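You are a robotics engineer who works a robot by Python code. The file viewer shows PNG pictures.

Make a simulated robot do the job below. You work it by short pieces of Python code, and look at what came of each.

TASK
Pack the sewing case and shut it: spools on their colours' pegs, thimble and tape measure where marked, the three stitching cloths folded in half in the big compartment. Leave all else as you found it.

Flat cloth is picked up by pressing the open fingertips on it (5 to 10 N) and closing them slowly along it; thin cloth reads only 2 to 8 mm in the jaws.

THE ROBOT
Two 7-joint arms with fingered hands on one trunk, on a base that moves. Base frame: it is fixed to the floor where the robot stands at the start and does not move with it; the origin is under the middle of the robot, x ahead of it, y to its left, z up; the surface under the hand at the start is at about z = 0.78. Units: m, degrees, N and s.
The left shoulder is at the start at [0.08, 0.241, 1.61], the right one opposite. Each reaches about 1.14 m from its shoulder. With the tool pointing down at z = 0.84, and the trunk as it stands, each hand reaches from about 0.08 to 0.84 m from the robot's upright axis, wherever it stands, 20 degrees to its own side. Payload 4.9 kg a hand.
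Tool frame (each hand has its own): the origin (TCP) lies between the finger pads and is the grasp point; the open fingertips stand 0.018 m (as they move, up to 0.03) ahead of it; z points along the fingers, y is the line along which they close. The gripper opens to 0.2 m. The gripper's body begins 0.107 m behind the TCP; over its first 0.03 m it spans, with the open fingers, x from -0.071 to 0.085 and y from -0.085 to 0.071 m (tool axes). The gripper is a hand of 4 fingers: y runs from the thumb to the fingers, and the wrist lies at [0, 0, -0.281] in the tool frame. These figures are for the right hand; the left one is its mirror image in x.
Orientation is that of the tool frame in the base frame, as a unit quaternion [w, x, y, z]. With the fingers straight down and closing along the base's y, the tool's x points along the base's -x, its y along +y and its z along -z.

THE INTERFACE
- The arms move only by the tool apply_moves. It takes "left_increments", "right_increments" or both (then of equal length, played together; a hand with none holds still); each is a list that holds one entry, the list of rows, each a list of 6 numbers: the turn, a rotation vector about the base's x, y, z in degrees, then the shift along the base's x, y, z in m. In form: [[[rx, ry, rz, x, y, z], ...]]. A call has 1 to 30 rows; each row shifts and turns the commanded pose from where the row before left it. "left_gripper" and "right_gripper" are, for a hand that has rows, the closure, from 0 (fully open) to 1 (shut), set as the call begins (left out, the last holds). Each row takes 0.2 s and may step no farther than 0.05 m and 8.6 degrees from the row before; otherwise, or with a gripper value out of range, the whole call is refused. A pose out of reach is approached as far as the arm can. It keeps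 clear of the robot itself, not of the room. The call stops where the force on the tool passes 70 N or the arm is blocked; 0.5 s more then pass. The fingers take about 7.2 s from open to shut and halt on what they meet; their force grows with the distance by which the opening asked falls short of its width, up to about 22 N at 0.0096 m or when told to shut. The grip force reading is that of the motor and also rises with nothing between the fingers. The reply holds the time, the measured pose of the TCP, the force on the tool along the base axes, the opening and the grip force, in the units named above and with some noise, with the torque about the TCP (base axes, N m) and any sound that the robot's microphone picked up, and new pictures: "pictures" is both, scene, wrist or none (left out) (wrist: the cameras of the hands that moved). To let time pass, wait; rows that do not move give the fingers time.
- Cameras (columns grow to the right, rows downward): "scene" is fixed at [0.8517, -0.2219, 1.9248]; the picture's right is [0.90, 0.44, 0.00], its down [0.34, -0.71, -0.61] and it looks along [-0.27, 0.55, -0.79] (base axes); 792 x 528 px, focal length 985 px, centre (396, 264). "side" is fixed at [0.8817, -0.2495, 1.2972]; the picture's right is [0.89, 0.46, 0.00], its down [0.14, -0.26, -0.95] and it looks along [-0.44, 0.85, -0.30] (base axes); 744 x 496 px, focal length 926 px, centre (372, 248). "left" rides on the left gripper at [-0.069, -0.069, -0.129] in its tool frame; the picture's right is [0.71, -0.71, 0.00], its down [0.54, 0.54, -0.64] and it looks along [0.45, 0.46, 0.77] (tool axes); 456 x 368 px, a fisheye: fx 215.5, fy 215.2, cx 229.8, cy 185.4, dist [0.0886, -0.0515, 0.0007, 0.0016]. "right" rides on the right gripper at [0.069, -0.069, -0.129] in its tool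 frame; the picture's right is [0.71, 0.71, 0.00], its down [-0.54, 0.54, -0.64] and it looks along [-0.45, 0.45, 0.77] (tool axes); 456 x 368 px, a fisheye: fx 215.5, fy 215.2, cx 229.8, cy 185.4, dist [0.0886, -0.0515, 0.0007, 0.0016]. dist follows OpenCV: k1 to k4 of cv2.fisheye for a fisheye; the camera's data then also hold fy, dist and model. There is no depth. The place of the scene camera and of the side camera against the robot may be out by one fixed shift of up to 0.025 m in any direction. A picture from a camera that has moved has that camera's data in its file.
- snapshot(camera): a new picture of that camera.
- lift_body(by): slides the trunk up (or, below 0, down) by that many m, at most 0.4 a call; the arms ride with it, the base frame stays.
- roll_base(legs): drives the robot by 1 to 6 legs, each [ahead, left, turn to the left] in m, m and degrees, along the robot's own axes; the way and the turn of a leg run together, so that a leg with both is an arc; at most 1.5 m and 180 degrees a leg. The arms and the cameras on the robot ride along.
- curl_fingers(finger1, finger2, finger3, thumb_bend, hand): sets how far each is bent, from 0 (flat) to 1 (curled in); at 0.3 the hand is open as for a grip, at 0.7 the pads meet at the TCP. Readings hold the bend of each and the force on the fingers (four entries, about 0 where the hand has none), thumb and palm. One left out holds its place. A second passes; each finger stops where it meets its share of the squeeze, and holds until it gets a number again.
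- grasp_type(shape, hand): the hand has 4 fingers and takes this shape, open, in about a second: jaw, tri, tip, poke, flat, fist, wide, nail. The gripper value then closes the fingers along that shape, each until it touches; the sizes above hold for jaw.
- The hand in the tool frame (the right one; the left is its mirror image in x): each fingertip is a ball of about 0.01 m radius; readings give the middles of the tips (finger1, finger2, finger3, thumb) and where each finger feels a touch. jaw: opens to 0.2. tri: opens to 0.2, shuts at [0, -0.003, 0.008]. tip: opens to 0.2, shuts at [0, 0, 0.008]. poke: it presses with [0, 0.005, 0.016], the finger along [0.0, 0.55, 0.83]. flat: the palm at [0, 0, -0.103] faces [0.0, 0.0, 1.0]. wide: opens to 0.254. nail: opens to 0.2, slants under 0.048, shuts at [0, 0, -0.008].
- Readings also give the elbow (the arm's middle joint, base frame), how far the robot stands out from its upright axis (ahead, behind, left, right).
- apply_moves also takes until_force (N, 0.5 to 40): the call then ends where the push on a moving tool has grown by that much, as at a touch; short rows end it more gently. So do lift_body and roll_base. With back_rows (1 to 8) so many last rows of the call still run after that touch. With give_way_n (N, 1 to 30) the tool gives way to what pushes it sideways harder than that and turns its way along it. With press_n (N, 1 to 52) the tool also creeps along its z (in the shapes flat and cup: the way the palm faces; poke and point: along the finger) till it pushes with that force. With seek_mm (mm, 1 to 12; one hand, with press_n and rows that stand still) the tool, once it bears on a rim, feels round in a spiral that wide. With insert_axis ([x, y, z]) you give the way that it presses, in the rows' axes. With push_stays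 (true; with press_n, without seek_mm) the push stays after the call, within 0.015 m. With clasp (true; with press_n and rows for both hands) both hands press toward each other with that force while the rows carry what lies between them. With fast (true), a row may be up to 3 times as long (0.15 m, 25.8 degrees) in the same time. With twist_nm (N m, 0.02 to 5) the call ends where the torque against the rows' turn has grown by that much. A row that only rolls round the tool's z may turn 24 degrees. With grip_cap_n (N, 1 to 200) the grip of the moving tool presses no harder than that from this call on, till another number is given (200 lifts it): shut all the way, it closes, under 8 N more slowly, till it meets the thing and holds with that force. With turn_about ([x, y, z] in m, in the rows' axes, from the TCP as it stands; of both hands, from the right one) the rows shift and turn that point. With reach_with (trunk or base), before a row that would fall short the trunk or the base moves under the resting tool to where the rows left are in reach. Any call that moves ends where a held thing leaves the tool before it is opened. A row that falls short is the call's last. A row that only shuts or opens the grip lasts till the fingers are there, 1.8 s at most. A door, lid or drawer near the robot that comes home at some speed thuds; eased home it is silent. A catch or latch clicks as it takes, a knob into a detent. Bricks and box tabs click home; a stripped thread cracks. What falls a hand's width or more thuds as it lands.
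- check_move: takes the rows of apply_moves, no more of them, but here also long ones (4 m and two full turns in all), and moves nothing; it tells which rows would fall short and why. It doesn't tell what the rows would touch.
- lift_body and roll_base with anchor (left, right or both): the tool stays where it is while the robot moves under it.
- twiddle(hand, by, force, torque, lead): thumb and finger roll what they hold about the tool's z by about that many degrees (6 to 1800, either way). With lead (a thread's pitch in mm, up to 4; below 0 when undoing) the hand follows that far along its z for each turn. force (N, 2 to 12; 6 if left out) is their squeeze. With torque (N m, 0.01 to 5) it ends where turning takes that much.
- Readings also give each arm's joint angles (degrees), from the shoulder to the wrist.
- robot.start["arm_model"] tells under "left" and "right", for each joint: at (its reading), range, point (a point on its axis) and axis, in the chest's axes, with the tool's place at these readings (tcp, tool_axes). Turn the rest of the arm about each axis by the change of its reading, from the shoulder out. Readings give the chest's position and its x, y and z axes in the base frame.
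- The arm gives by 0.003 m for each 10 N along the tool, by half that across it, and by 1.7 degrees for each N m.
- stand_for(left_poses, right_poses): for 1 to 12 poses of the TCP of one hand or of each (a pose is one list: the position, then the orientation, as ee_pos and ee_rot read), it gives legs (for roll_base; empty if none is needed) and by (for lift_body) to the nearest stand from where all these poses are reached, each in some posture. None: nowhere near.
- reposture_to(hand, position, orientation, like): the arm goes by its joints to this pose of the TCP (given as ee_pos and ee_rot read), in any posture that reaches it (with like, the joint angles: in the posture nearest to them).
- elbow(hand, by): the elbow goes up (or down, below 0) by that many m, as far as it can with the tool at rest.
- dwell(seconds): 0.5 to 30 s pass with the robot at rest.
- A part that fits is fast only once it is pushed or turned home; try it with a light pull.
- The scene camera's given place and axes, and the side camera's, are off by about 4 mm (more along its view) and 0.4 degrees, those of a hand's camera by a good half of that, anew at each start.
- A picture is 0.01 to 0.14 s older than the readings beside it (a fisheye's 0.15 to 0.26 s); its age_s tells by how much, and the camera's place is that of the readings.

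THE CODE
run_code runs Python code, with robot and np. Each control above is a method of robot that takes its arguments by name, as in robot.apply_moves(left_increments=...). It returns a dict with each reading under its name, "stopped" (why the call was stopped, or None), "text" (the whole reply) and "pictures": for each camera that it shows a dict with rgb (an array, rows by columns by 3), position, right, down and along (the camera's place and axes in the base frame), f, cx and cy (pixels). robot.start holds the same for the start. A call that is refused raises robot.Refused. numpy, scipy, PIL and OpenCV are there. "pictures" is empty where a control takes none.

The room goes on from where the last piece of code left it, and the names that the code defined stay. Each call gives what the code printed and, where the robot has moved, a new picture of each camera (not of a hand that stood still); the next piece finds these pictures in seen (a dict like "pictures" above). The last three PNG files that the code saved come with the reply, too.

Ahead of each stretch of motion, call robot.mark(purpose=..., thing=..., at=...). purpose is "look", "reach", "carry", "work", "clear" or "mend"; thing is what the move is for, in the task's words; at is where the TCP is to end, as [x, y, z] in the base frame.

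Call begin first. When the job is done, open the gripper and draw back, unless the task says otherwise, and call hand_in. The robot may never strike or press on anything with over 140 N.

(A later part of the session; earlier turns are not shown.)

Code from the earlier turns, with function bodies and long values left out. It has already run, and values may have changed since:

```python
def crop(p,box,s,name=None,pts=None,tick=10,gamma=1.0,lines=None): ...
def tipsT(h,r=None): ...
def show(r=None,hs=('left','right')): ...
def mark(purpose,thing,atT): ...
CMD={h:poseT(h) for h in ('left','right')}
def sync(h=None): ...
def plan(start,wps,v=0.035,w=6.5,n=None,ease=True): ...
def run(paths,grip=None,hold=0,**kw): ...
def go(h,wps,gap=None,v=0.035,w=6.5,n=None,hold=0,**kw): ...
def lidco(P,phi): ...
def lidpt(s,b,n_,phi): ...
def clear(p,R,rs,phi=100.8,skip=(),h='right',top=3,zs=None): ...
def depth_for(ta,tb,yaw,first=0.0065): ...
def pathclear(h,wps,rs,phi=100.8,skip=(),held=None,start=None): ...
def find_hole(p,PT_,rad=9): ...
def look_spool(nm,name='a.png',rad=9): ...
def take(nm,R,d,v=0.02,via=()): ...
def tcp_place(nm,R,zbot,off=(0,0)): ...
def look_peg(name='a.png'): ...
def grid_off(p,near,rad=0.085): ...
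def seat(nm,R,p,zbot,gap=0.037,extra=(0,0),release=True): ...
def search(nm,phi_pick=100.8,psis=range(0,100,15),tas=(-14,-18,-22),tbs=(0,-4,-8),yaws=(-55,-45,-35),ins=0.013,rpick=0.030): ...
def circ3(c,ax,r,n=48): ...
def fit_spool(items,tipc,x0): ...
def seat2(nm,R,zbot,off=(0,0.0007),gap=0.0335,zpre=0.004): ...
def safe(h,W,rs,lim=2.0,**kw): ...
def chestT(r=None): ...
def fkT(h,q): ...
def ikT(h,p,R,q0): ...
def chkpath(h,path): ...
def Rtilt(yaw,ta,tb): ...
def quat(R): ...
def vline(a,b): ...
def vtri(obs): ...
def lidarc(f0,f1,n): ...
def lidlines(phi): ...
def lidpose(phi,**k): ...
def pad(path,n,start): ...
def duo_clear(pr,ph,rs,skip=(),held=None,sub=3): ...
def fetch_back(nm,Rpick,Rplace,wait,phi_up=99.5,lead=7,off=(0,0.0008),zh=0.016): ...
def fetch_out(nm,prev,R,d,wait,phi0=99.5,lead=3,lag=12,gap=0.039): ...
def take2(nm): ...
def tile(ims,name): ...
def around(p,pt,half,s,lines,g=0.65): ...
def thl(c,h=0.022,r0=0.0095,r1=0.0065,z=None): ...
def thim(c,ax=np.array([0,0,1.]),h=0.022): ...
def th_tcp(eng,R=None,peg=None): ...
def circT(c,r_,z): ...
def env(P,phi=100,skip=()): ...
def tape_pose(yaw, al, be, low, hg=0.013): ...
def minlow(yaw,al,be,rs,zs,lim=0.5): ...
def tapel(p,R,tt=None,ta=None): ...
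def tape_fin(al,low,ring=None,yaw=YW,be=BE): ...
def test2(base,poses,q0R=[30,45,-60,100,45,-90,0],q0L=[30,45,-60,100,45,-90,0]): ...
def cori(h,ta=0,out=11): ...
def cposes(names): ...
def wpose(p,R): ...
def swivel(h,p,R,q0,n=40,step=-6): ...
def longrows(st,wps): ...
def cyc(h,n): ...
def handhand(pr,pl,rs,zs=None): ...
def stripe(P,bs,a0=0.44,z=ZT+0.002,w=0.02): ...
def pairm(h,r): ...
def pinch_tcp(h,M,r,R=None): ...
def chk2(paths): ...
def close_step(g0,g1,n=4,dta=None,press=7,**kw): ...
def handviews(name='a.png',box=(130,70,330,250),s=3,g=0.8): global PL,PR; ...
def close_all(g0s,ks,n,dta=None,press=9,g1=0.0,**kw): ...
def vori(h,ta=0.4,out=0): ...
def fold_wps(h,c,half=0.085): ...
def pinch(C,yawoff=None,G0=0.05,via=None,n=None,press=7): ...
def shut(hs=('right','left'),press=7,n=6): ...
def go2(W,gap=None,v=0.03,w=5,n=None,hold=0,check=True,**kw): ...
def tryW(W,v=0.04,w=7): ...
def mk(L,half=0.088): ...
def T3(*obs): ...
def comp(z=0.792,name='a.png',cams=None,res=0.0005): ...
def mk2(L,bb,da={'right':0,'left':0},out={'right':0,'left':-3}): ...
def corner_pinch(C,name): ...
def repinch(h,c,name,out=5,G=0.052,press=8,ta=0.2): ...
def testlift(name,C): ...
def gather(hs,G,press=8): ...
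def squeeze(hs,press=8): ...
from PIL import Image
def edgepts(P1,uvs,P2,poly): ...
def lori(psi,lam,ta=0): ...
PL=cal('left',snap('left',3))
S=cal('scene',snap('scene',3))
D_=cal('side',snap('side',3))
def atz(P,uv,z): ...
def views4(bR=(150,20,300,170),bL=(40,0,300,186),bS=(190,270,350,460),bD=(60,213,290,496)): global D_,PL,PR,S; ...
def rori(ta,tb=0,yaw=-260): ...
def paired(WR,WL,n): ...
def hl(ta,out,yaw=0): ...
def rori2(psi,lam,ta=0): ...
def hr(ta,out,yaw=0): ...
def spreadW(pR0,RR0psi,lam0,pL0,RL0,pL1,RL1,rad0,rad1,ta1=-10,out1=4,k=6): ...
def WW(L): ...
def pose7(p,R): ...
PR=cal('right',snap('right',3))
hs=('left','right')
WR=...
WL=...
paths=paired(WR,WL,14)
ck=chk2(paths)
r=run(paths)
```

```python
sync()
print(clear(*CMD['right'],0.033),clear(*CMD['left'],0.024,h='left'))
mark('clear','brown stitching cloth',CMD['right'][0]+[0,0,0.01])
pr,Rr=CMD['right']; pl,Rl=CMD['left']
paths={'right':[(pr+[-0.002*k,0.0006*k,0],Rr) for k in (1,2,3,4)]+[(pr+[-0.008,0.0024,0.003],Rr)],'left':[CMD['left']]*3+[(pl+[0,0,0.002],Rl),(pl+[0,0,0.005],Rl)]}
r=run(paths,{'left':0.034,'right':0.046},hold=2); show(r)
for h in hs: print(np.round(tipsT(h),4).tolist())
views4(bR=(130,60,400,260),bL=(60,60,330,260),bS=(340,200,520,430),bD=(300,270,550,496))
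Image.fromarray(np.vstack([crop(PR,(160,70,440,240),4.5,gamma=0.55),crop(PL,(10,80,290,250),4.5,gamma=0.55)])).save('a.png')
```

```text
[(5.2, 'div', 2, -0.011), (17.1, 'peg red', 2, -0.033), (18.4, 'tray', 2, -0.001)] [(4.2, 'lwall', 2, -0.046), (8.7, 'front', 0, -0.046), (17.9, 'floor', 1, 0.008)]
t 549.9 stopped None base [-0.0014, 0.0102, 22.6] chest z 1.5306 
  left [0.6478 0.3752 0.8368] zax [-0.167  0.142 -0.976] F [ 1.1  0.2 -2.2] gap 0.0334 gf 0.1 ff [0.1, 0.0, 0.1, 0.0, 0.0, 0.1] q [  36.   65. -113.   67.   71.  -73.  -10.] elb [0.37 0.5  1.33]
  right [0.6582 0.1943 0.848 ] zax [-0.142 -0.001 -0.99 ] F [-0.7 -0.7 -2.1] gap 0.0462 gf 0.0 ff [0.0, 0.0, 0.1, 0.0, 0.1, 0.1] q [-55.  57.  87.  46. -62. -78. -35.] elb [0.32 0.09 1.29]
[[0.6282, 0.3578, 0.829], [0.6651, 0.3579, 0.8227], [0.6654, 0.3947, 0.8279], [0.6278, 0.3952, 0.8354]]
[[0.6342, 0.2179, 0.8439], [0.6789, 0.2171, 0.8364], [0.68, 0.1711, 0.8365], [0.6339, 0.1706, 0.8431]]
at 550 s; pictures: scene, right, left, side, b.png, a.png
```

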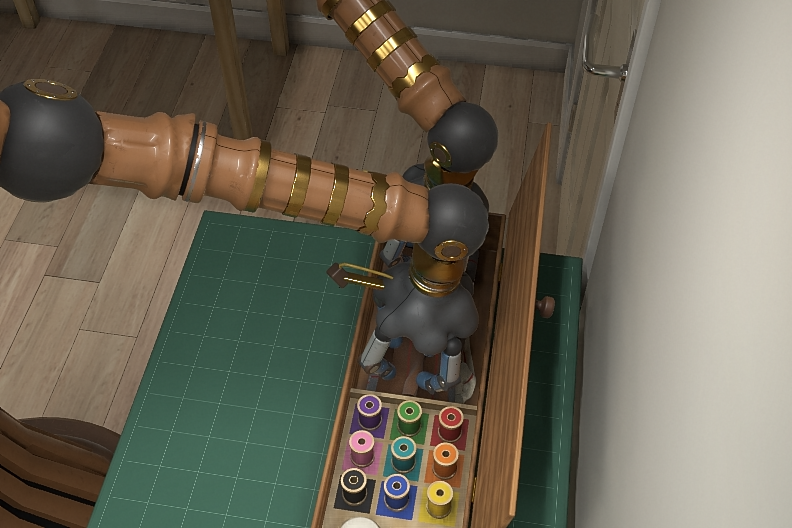

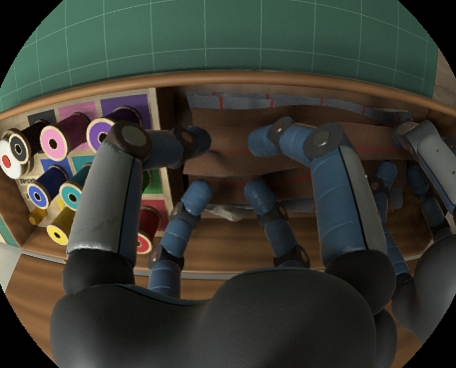

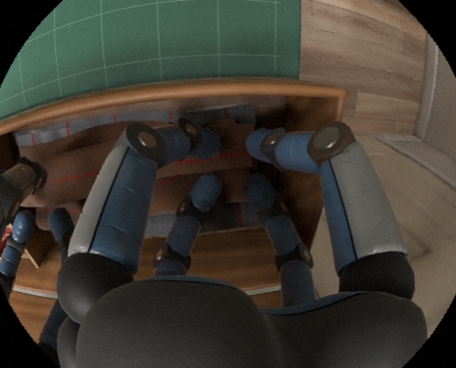

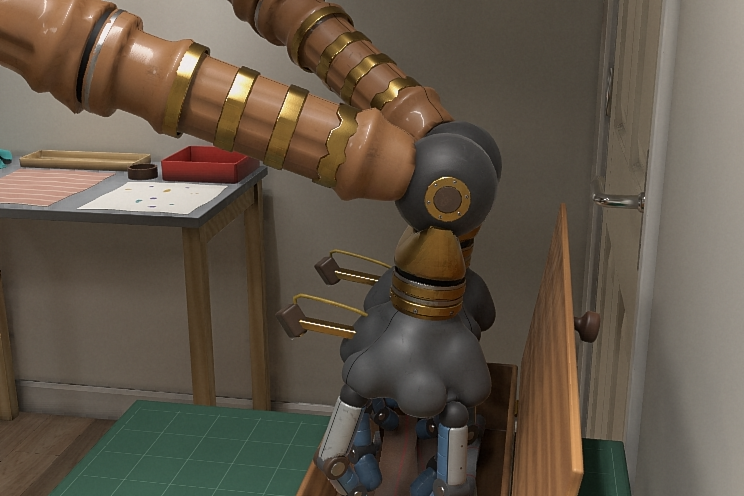

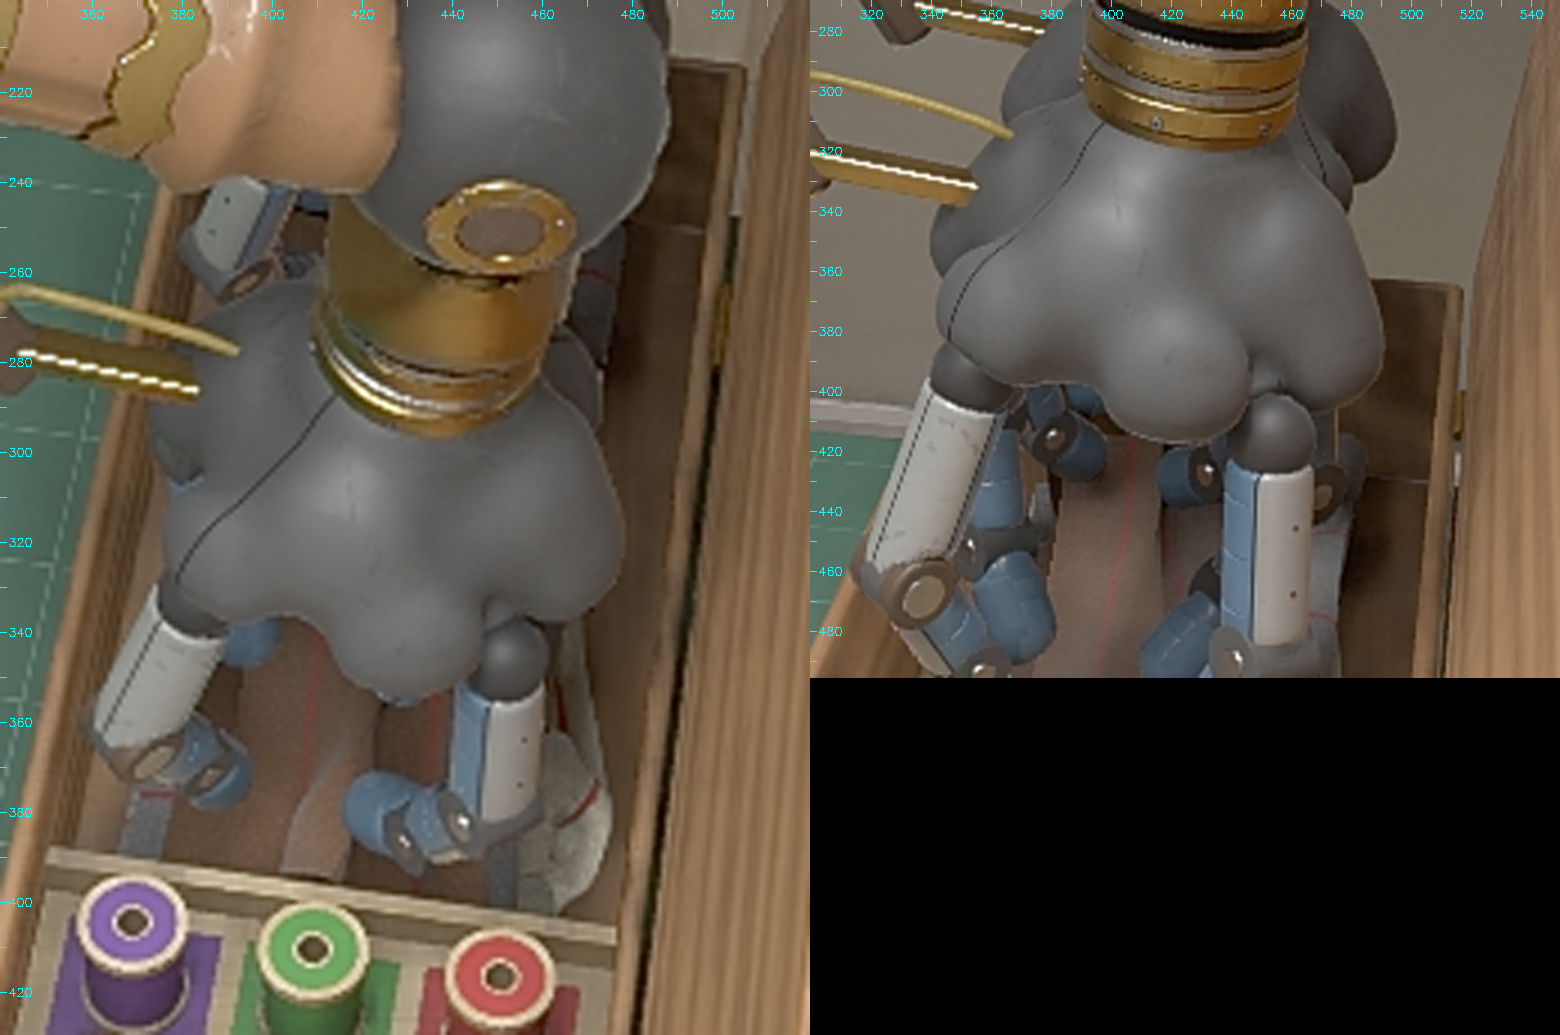

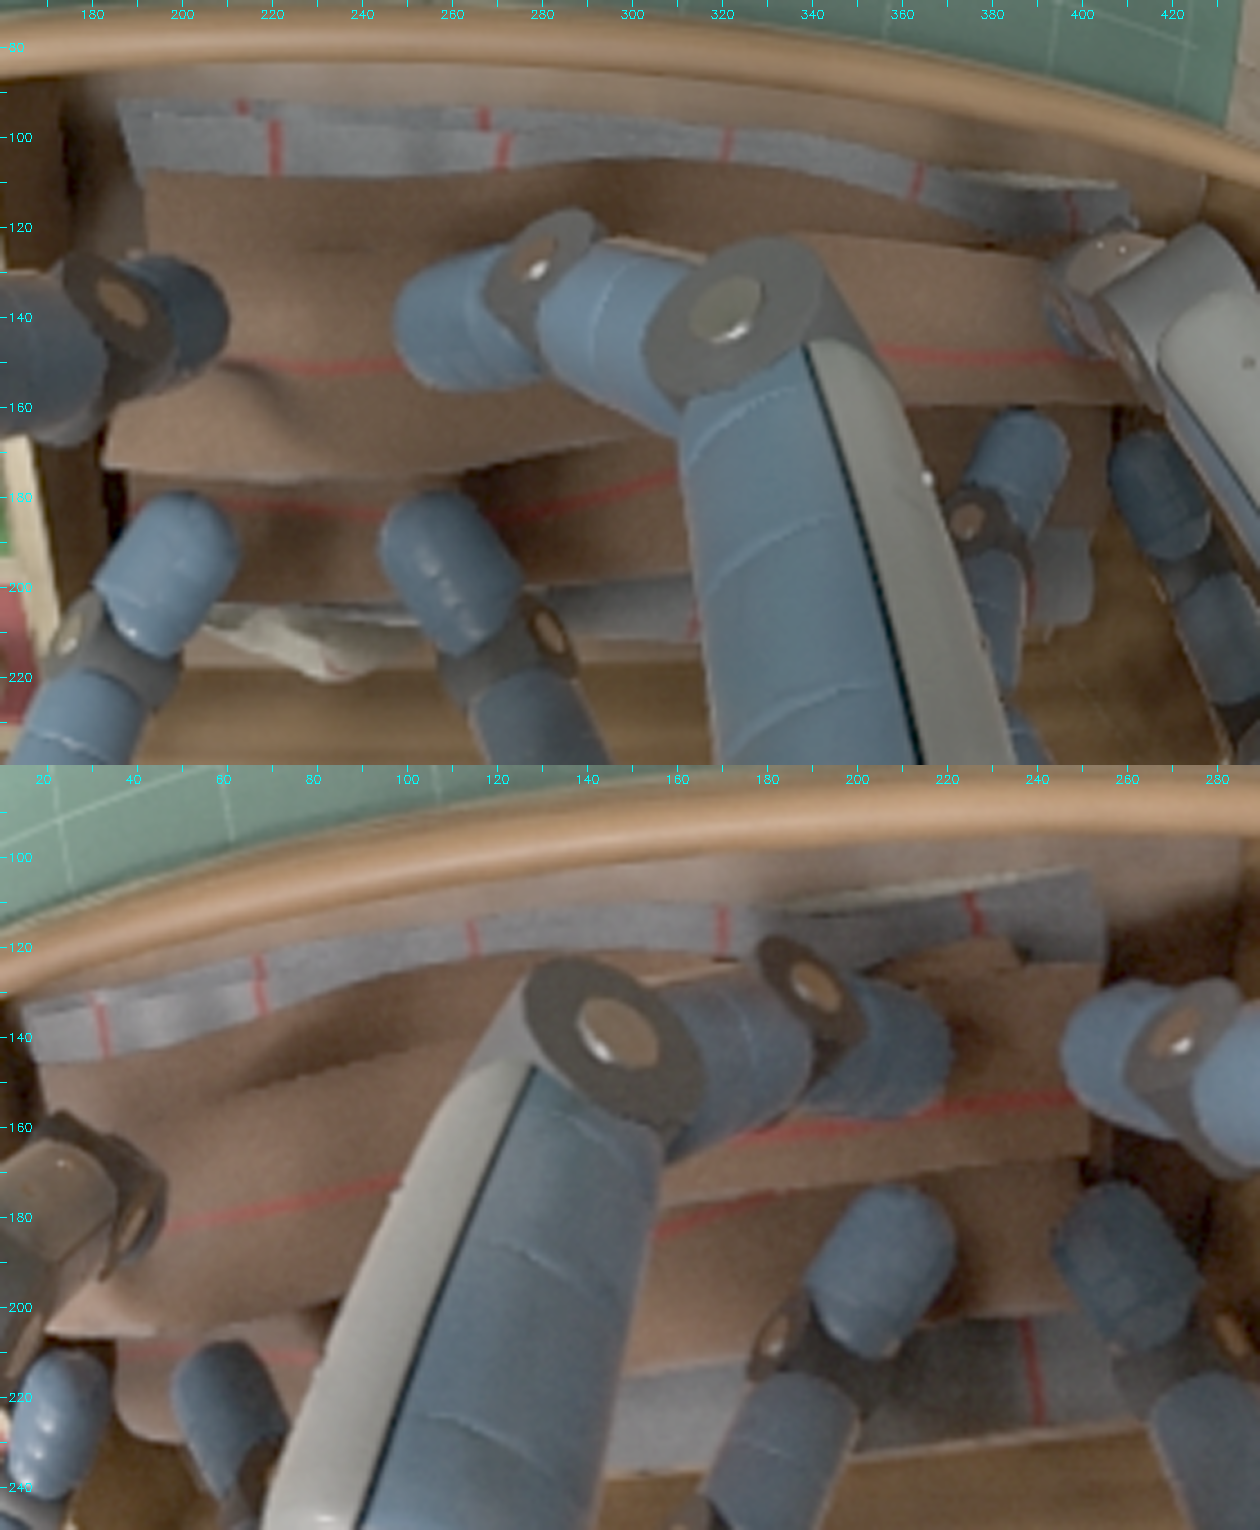

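```python
print('left flap corner'); T3((PL,(252,124)),(PR,(408,128)))
print('left crest end'); T3((PL,(251,166.5)),(PR,(411,160)))
print('left fold end'); T3((PL,(249,201)),(PR,(403,187)))
print('left bottom corner'); print(np.round(atz(PL,(233,118),0.812),3))
print('right crest end'); T3((PR,(182,173)),(PL,(25,205)),(S,(417,383)))
print('right fold'); T3((PR,(205,203)),(PL,(45,228)))
for uv in [(192,107),(250,108),(310,104),(370,118)]: print('bottom edge',np.round(atz(PR,uv,0.817),3))
for uv in [(215,125),(240,124),(300,122),(370,124)]: print('top edge',np.round(atz(PR,uv,0.825),3))
for uv in [(220,203),(290,200),(390,187)]: print('fold',np.round(atz(PR,uv,0.825),3))
for uv in [(230,183),(300,177)]: print('stripe behind',np.round(atz(PR,uv,0.828),3))
comp(0.825,'c.png',cams=(PR,PL))
```

```text
left flap corner
[0.6241 0.4    0.7933] [[ 0.1  1.3]
 [ 0.1 -1. ]]
left crest end
[0.6537 0.3943 0.8184] [[ 0.1  1.1]
 [-0.  -0.8]]
left fold end
[0.686  0.3927 0.8228] [[ 0.2  1.1]
 [-0.1 -0.9]]
left bottom corner
[0.612 0.38  0.812]
right crest end
[0.6703 0.1614 0.8271] [[10.1  0.9]
 [-4.1  2.5]
 [-1.9  4.5]]
right fold
[0.7079 0.1695 0.8167] [[-0.1 -1.7]
 [ 0.2  1.5]]
bottom edge [0.613 0.164 0.817]
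bottom edge [0.615 0.211 0.817]
bottom edge [0.609 0.261 0.817]
bottom edge [0.616 0.323 0.817]
top edge [0.627 0.183 0.825]
top edge [0.626 0.203 0.825]
top edge [0.623 0.252 0.825]
top edge [0.619 0.319 0.825]
fold [0.704 0.185 0.825]
fold [0.701 0.254 0.825]
fold [0.686 0.37  0.825]
stripe behind [0.679 0.195 0.828]
stripe behind [0.673 0.259 0.828]
at 550 s; pictures: c.png
```

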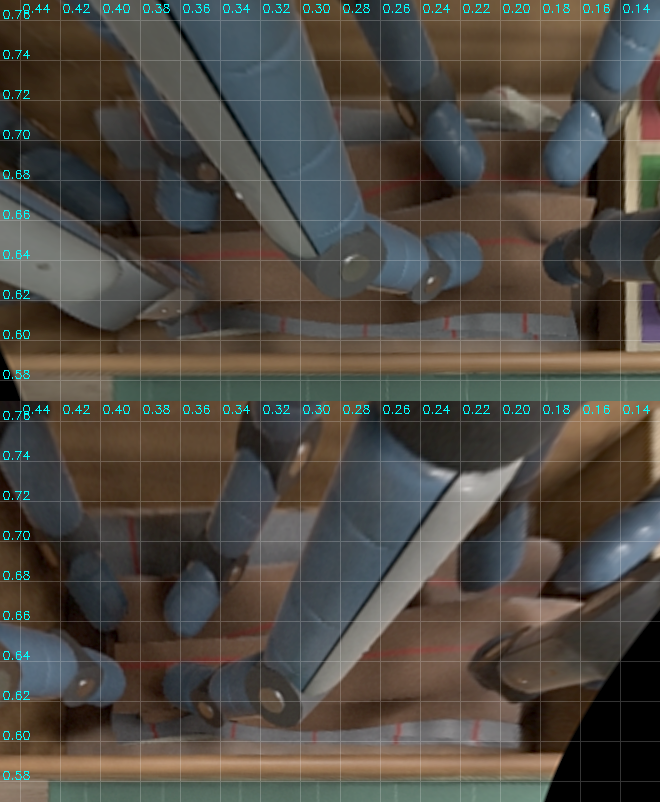

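```python
sync()
tR=(np.array([0.663,0.201,0.846]),hr(2,0)); 
print(clear(tR[0]-[0,0,0.014],tR[1],0.033))
pl,Rl=CMD['left']
WL=[(pl+[0,0,0.03],Rl),(np.array([0.635,0.385,0.93]),hl(0,4))]
paths={'right':plan(CMD['right'],[tR],n=3),'left':plan(CMD['left'],WL,n=7)}
print(chk2({'right':paths['right']+[paths['right'][-1]]*4,'left':paths['left']}))
mark('mend','brown stitching cloth (take it again by the pleat)',tR[0]-[0,0,0.012])
r=run(paths); show(r)
sync(); p,R=CMD['right']
r=run({'right':[(p-[0,0,0.003*k],R) for k in range(1,7)]},until_force=5); show(r,('right',)); print(np.round(tipsT('right'),4).tolist())
views4(bR=(130,60,400,260),bL=(60,60,330,260),bS=(340,200,520,430),bD=(300,270,550,496))
Image.fromarray(np.vstack([crop(PR,(160,70,440,240),4.5,gamma=0.55),crop(PL,(10,60,290,230),4.5,gamma=0.55)])).save('a.png')
```

```text
[(10.0, 'div', 2, -0.011), (13.9, 'front', 0, -0.047), (18.2, 'tray', 2, -0.011)]
every row is in reach
t 551.7 stopped None base [-0.0014, 0.0102, 22.6] chest z 1.53 
  left [0.6352 0.3846 0.9304] zax [ 0.002 -0.072 -0.997] F [-0.8 -0.1 -1.6] gap 0.0334 gf 0.1 ff [0.1, 0.0, 0.0, 0.0, 0.0, 0.1] q [  54.   69. -109.   89.   72.  -69.  -10.] elb [0.29 0.6  1.36]
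  right [0.6628 0.2007 0.8465] zax [-0.034  0.002 -0.999] F [-0.4 -1.9 -0.4] gap 0.0462 gf 0.1 ff [0.0, 0.0, 0.0, 0.0, 0.0, 0.0] q [-60.  56.  88.  53. -60. -74. -36.] elb [0.29 0.1  1.28]
t 553.4 stopped None base [-0.0014, 0.0102, 22.6] chest z 1.53 
  right [0.6633 0.2011 0.8278] zax [-0.034  0.002 -0.999] F [-0.2  0.5  0.4] gap 0.0462 gf 0.1 ff [0.1, 0.0, 0.0, 0.0, 0.1, 0.0] q [-58.  55.  87.  49. -60. -72. -35.] elb [0.3  0.09 1.27]
[[0.6398, 0.2247, 0.8211], [0.6851, 0.224, 0.8186], [0.6863, 0.178, 0.8187], [0.6397, 0.1775, 0.8203]]
at 553 s; pictures: scene, right, left, side, b.png, a.png
```

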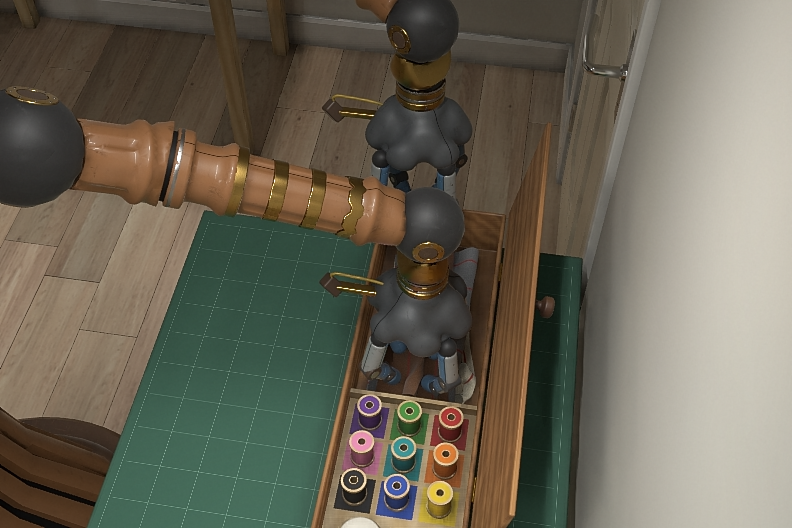

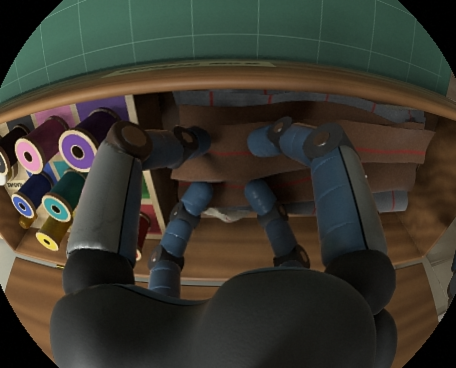

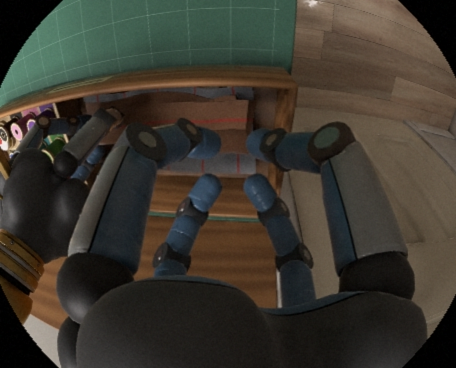

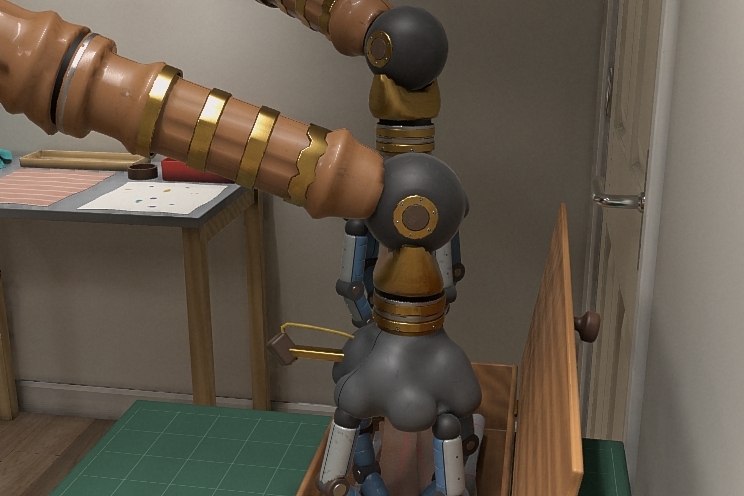

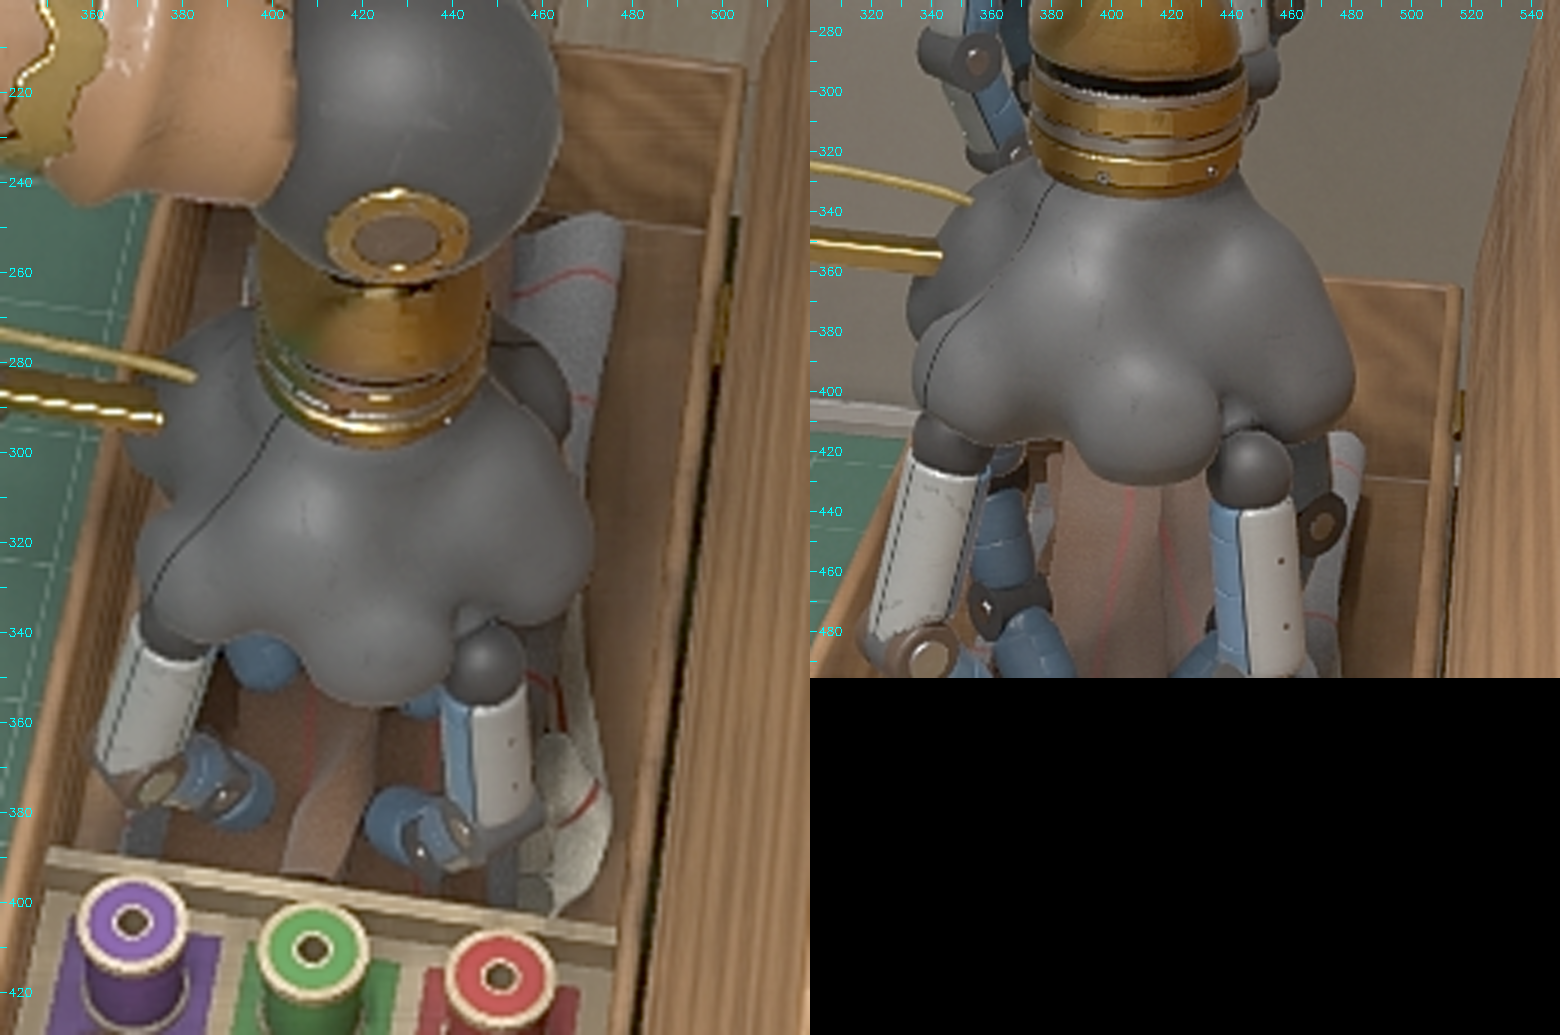

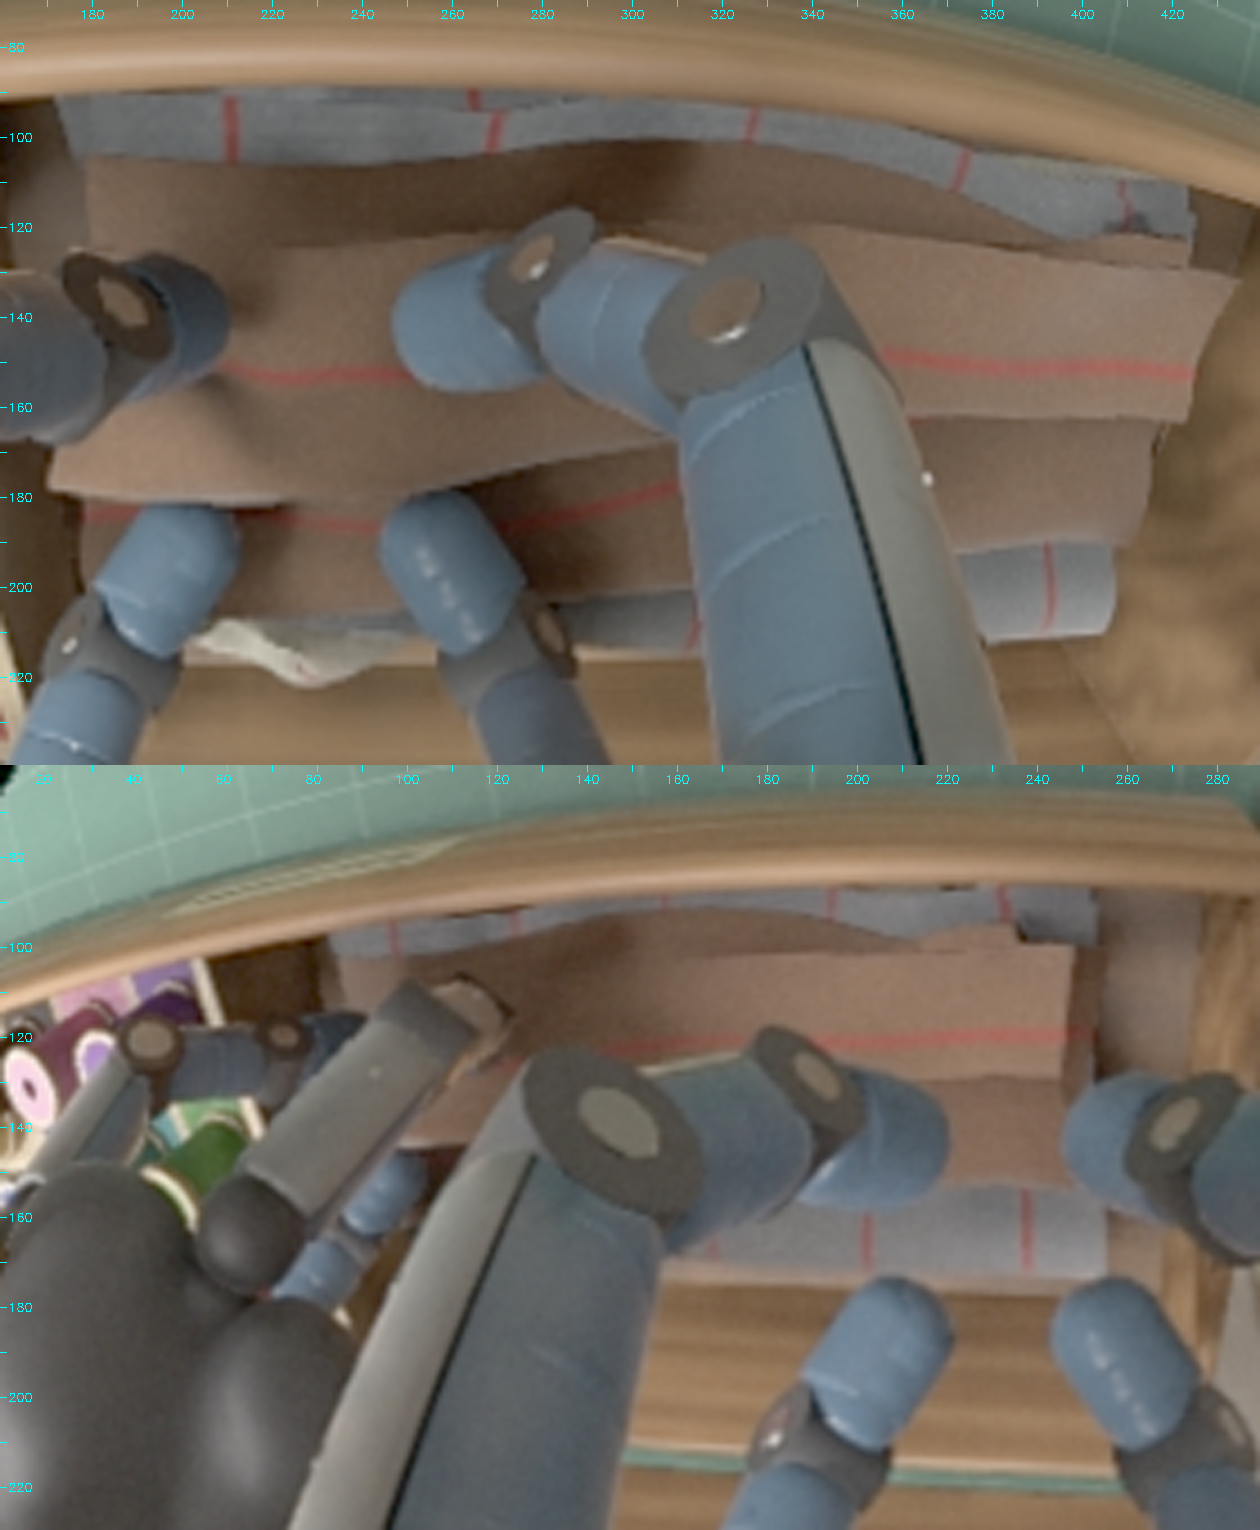

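```python
sync(); p,R=CMD['right']
r=run({'right':[(p+[0,-0.001*k,-0.002*min(k,2)],R) for k in (1,2,3,4,5)]},{'right':0.0},hold=6,grip_cap_n=200); show(r,('right',)); print(r['right_fingertips'])
views4(bR=(130,60,400,260),bL=(60,60,330,260),bS=(340,200,520,430),bD=(300,270,550,496))
Image.fromarray(np.vstack([crop(PR,(160,70,440,240),4.5,gamma=0.55),crop(PL,(10,60,290,230),4.5,gamma=0.55)])).save('a.png')
```

```text
t 556.1 stopped None base [-0.0014, 0.0102, 22.6] chest z 1.53 
  right [0.663  0.1954 0.8242] zax [-0.034  0.002 -0.999] F [-0.4 -0.3 -0.4] gap 0.0 gf 22.3 ff [0.1, 0.0, 0.1, 0.0, 0.0, 0.0] q [-58.  54.  87.  49. -59. -71. -35.] elb [0.3  0.09 1.27]
[[0.01, -0.0016, 0.011], [-0.0012, 0.0118, 0.0107], [-0.0132, 0.0027, 0.0093], [0.0001, -0.0099, 0.01]]
at 556 s; pictures: scene, right, side, b.png, a.png
```

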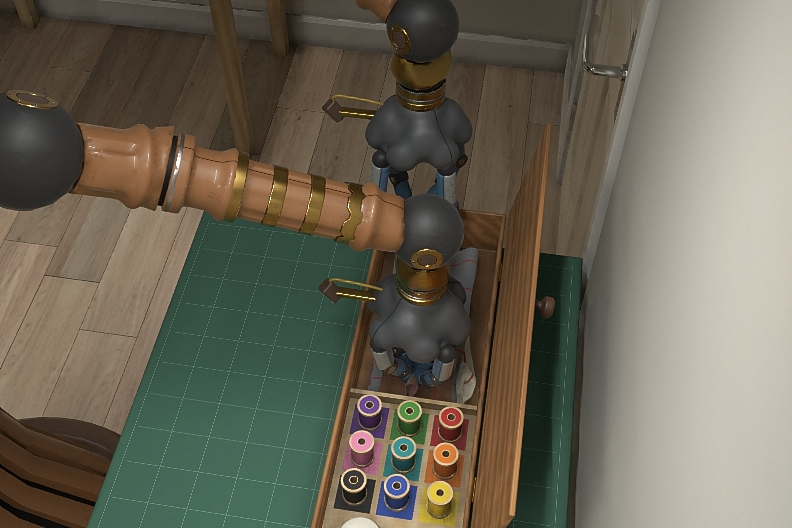

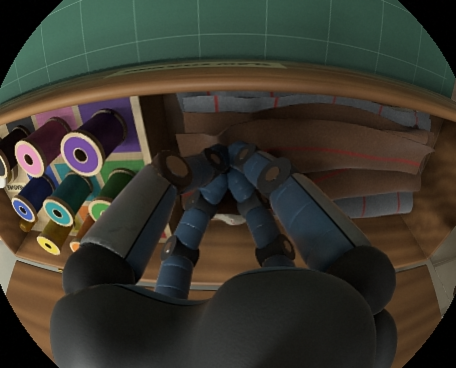

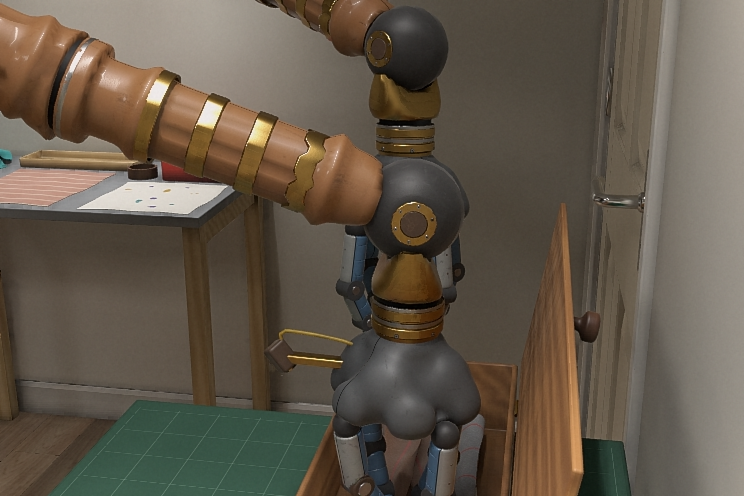

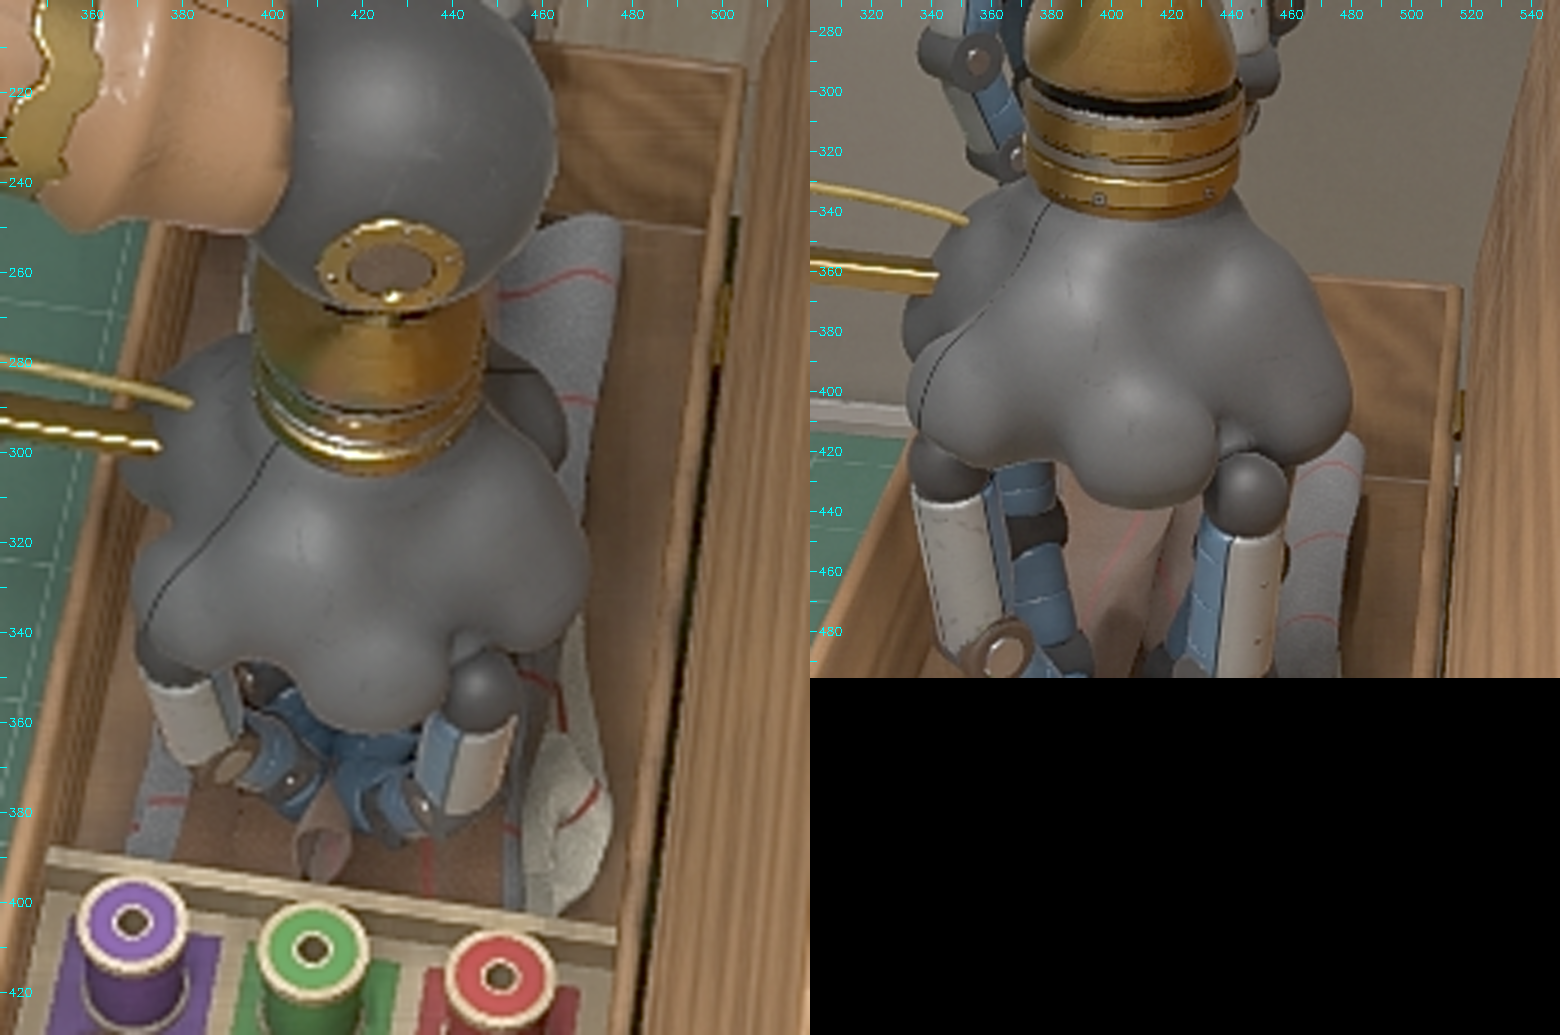

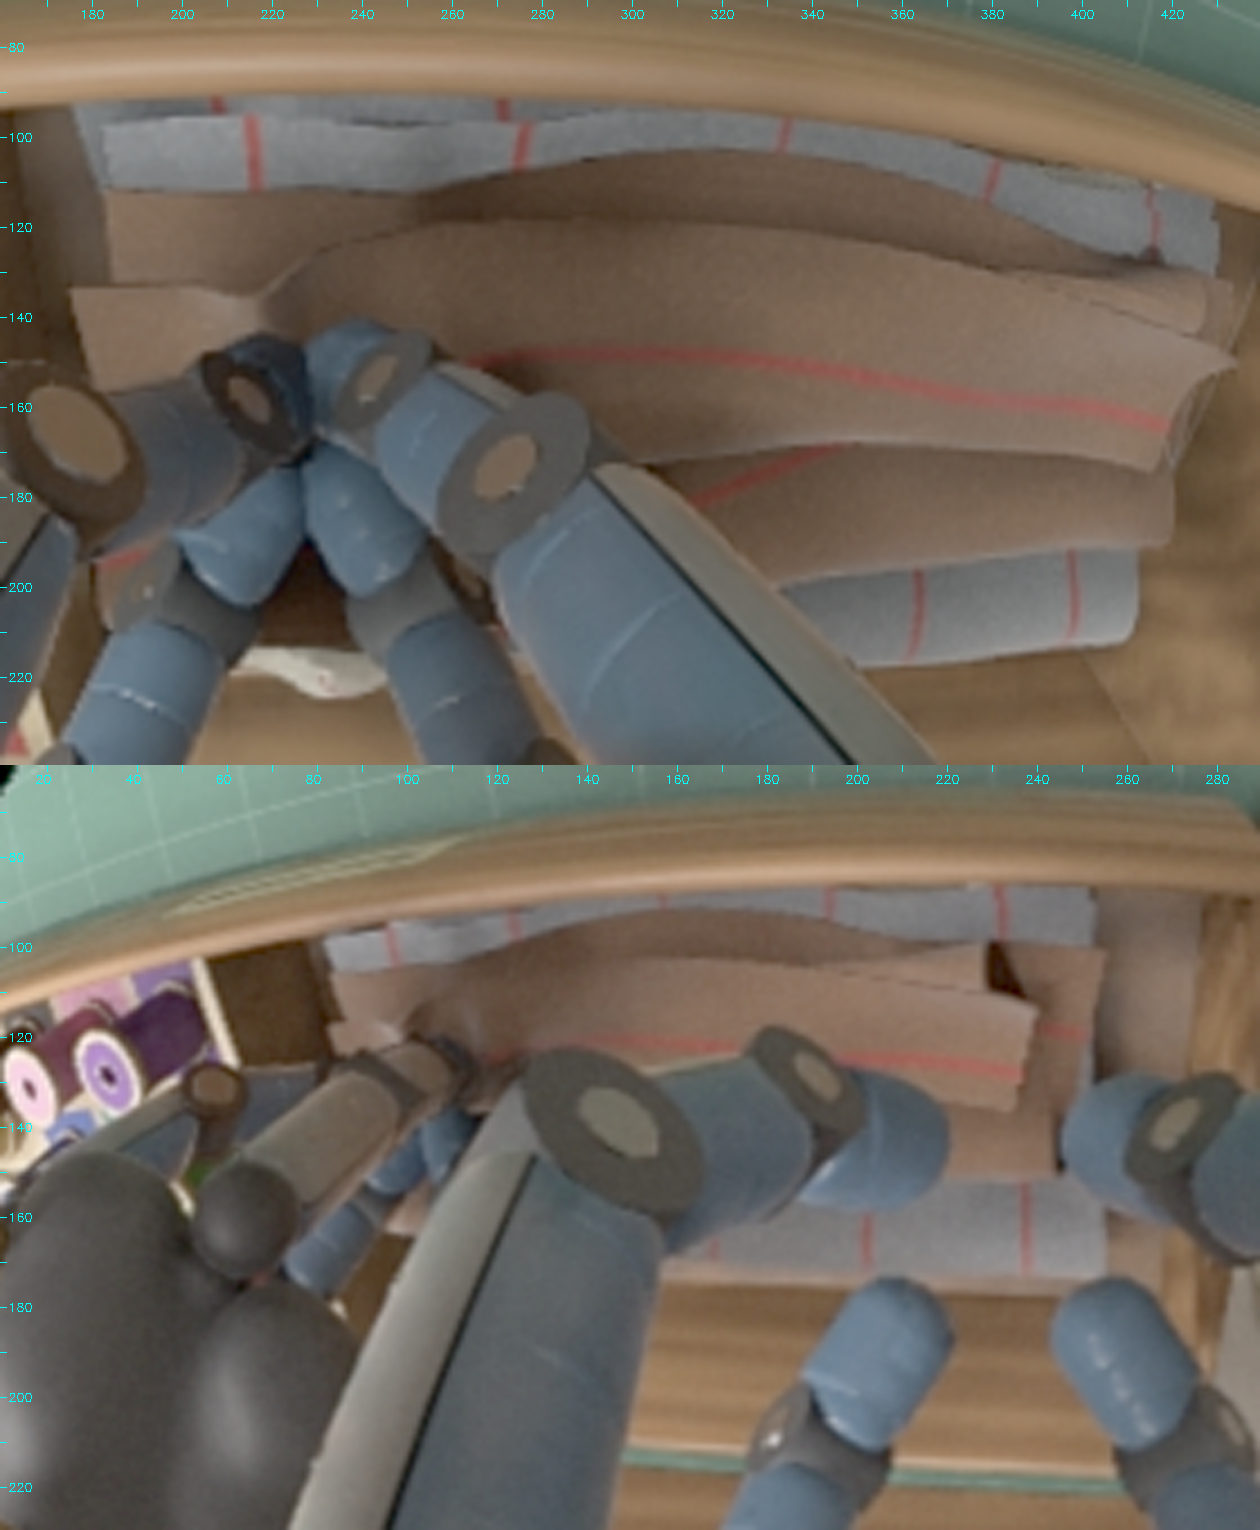

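```python
sync(); p,R=CMD['right']
mark('mend','brown stitching cloth (lift it)',p+[0.005,0.004,0.05])
r=go('right',[(p+[0.005,0.004,0.05],hr(-3,1))],n=6,hold=1)
views4(bR=(130,60,400,260),bL=(60,60,330,260),bS=(340,200,520,430),bD=(300,270,550,496))
Image.fromarray(np.vstack([crop(PR,(160,60,440,230),4.5,gamma=0.55),crop(PL,(10,60,290,230),4.5,gamma=0.55)])).save('a.png')
```

```text
t 557.6 stopped None base [-0.0014, 0.0102, 22.6] chest z 1.5307 
  right [0.668  0.1997 0.8742] zax [ 0.053  0.022 -0.998] F [-0.3 -0.  -0.9] gap 0.0 gf 21.7 ff [0.0, 0.0, 0.0, 0.1, 0.0, 0.0] q [-66.  55.  88.  63. -57. -73. -40.] elb [0.26 0.12 1.28]
   err [-0.1  0.3 -0. ]
at 558 s; pictures: scene, right, side, b.png, a.png
```

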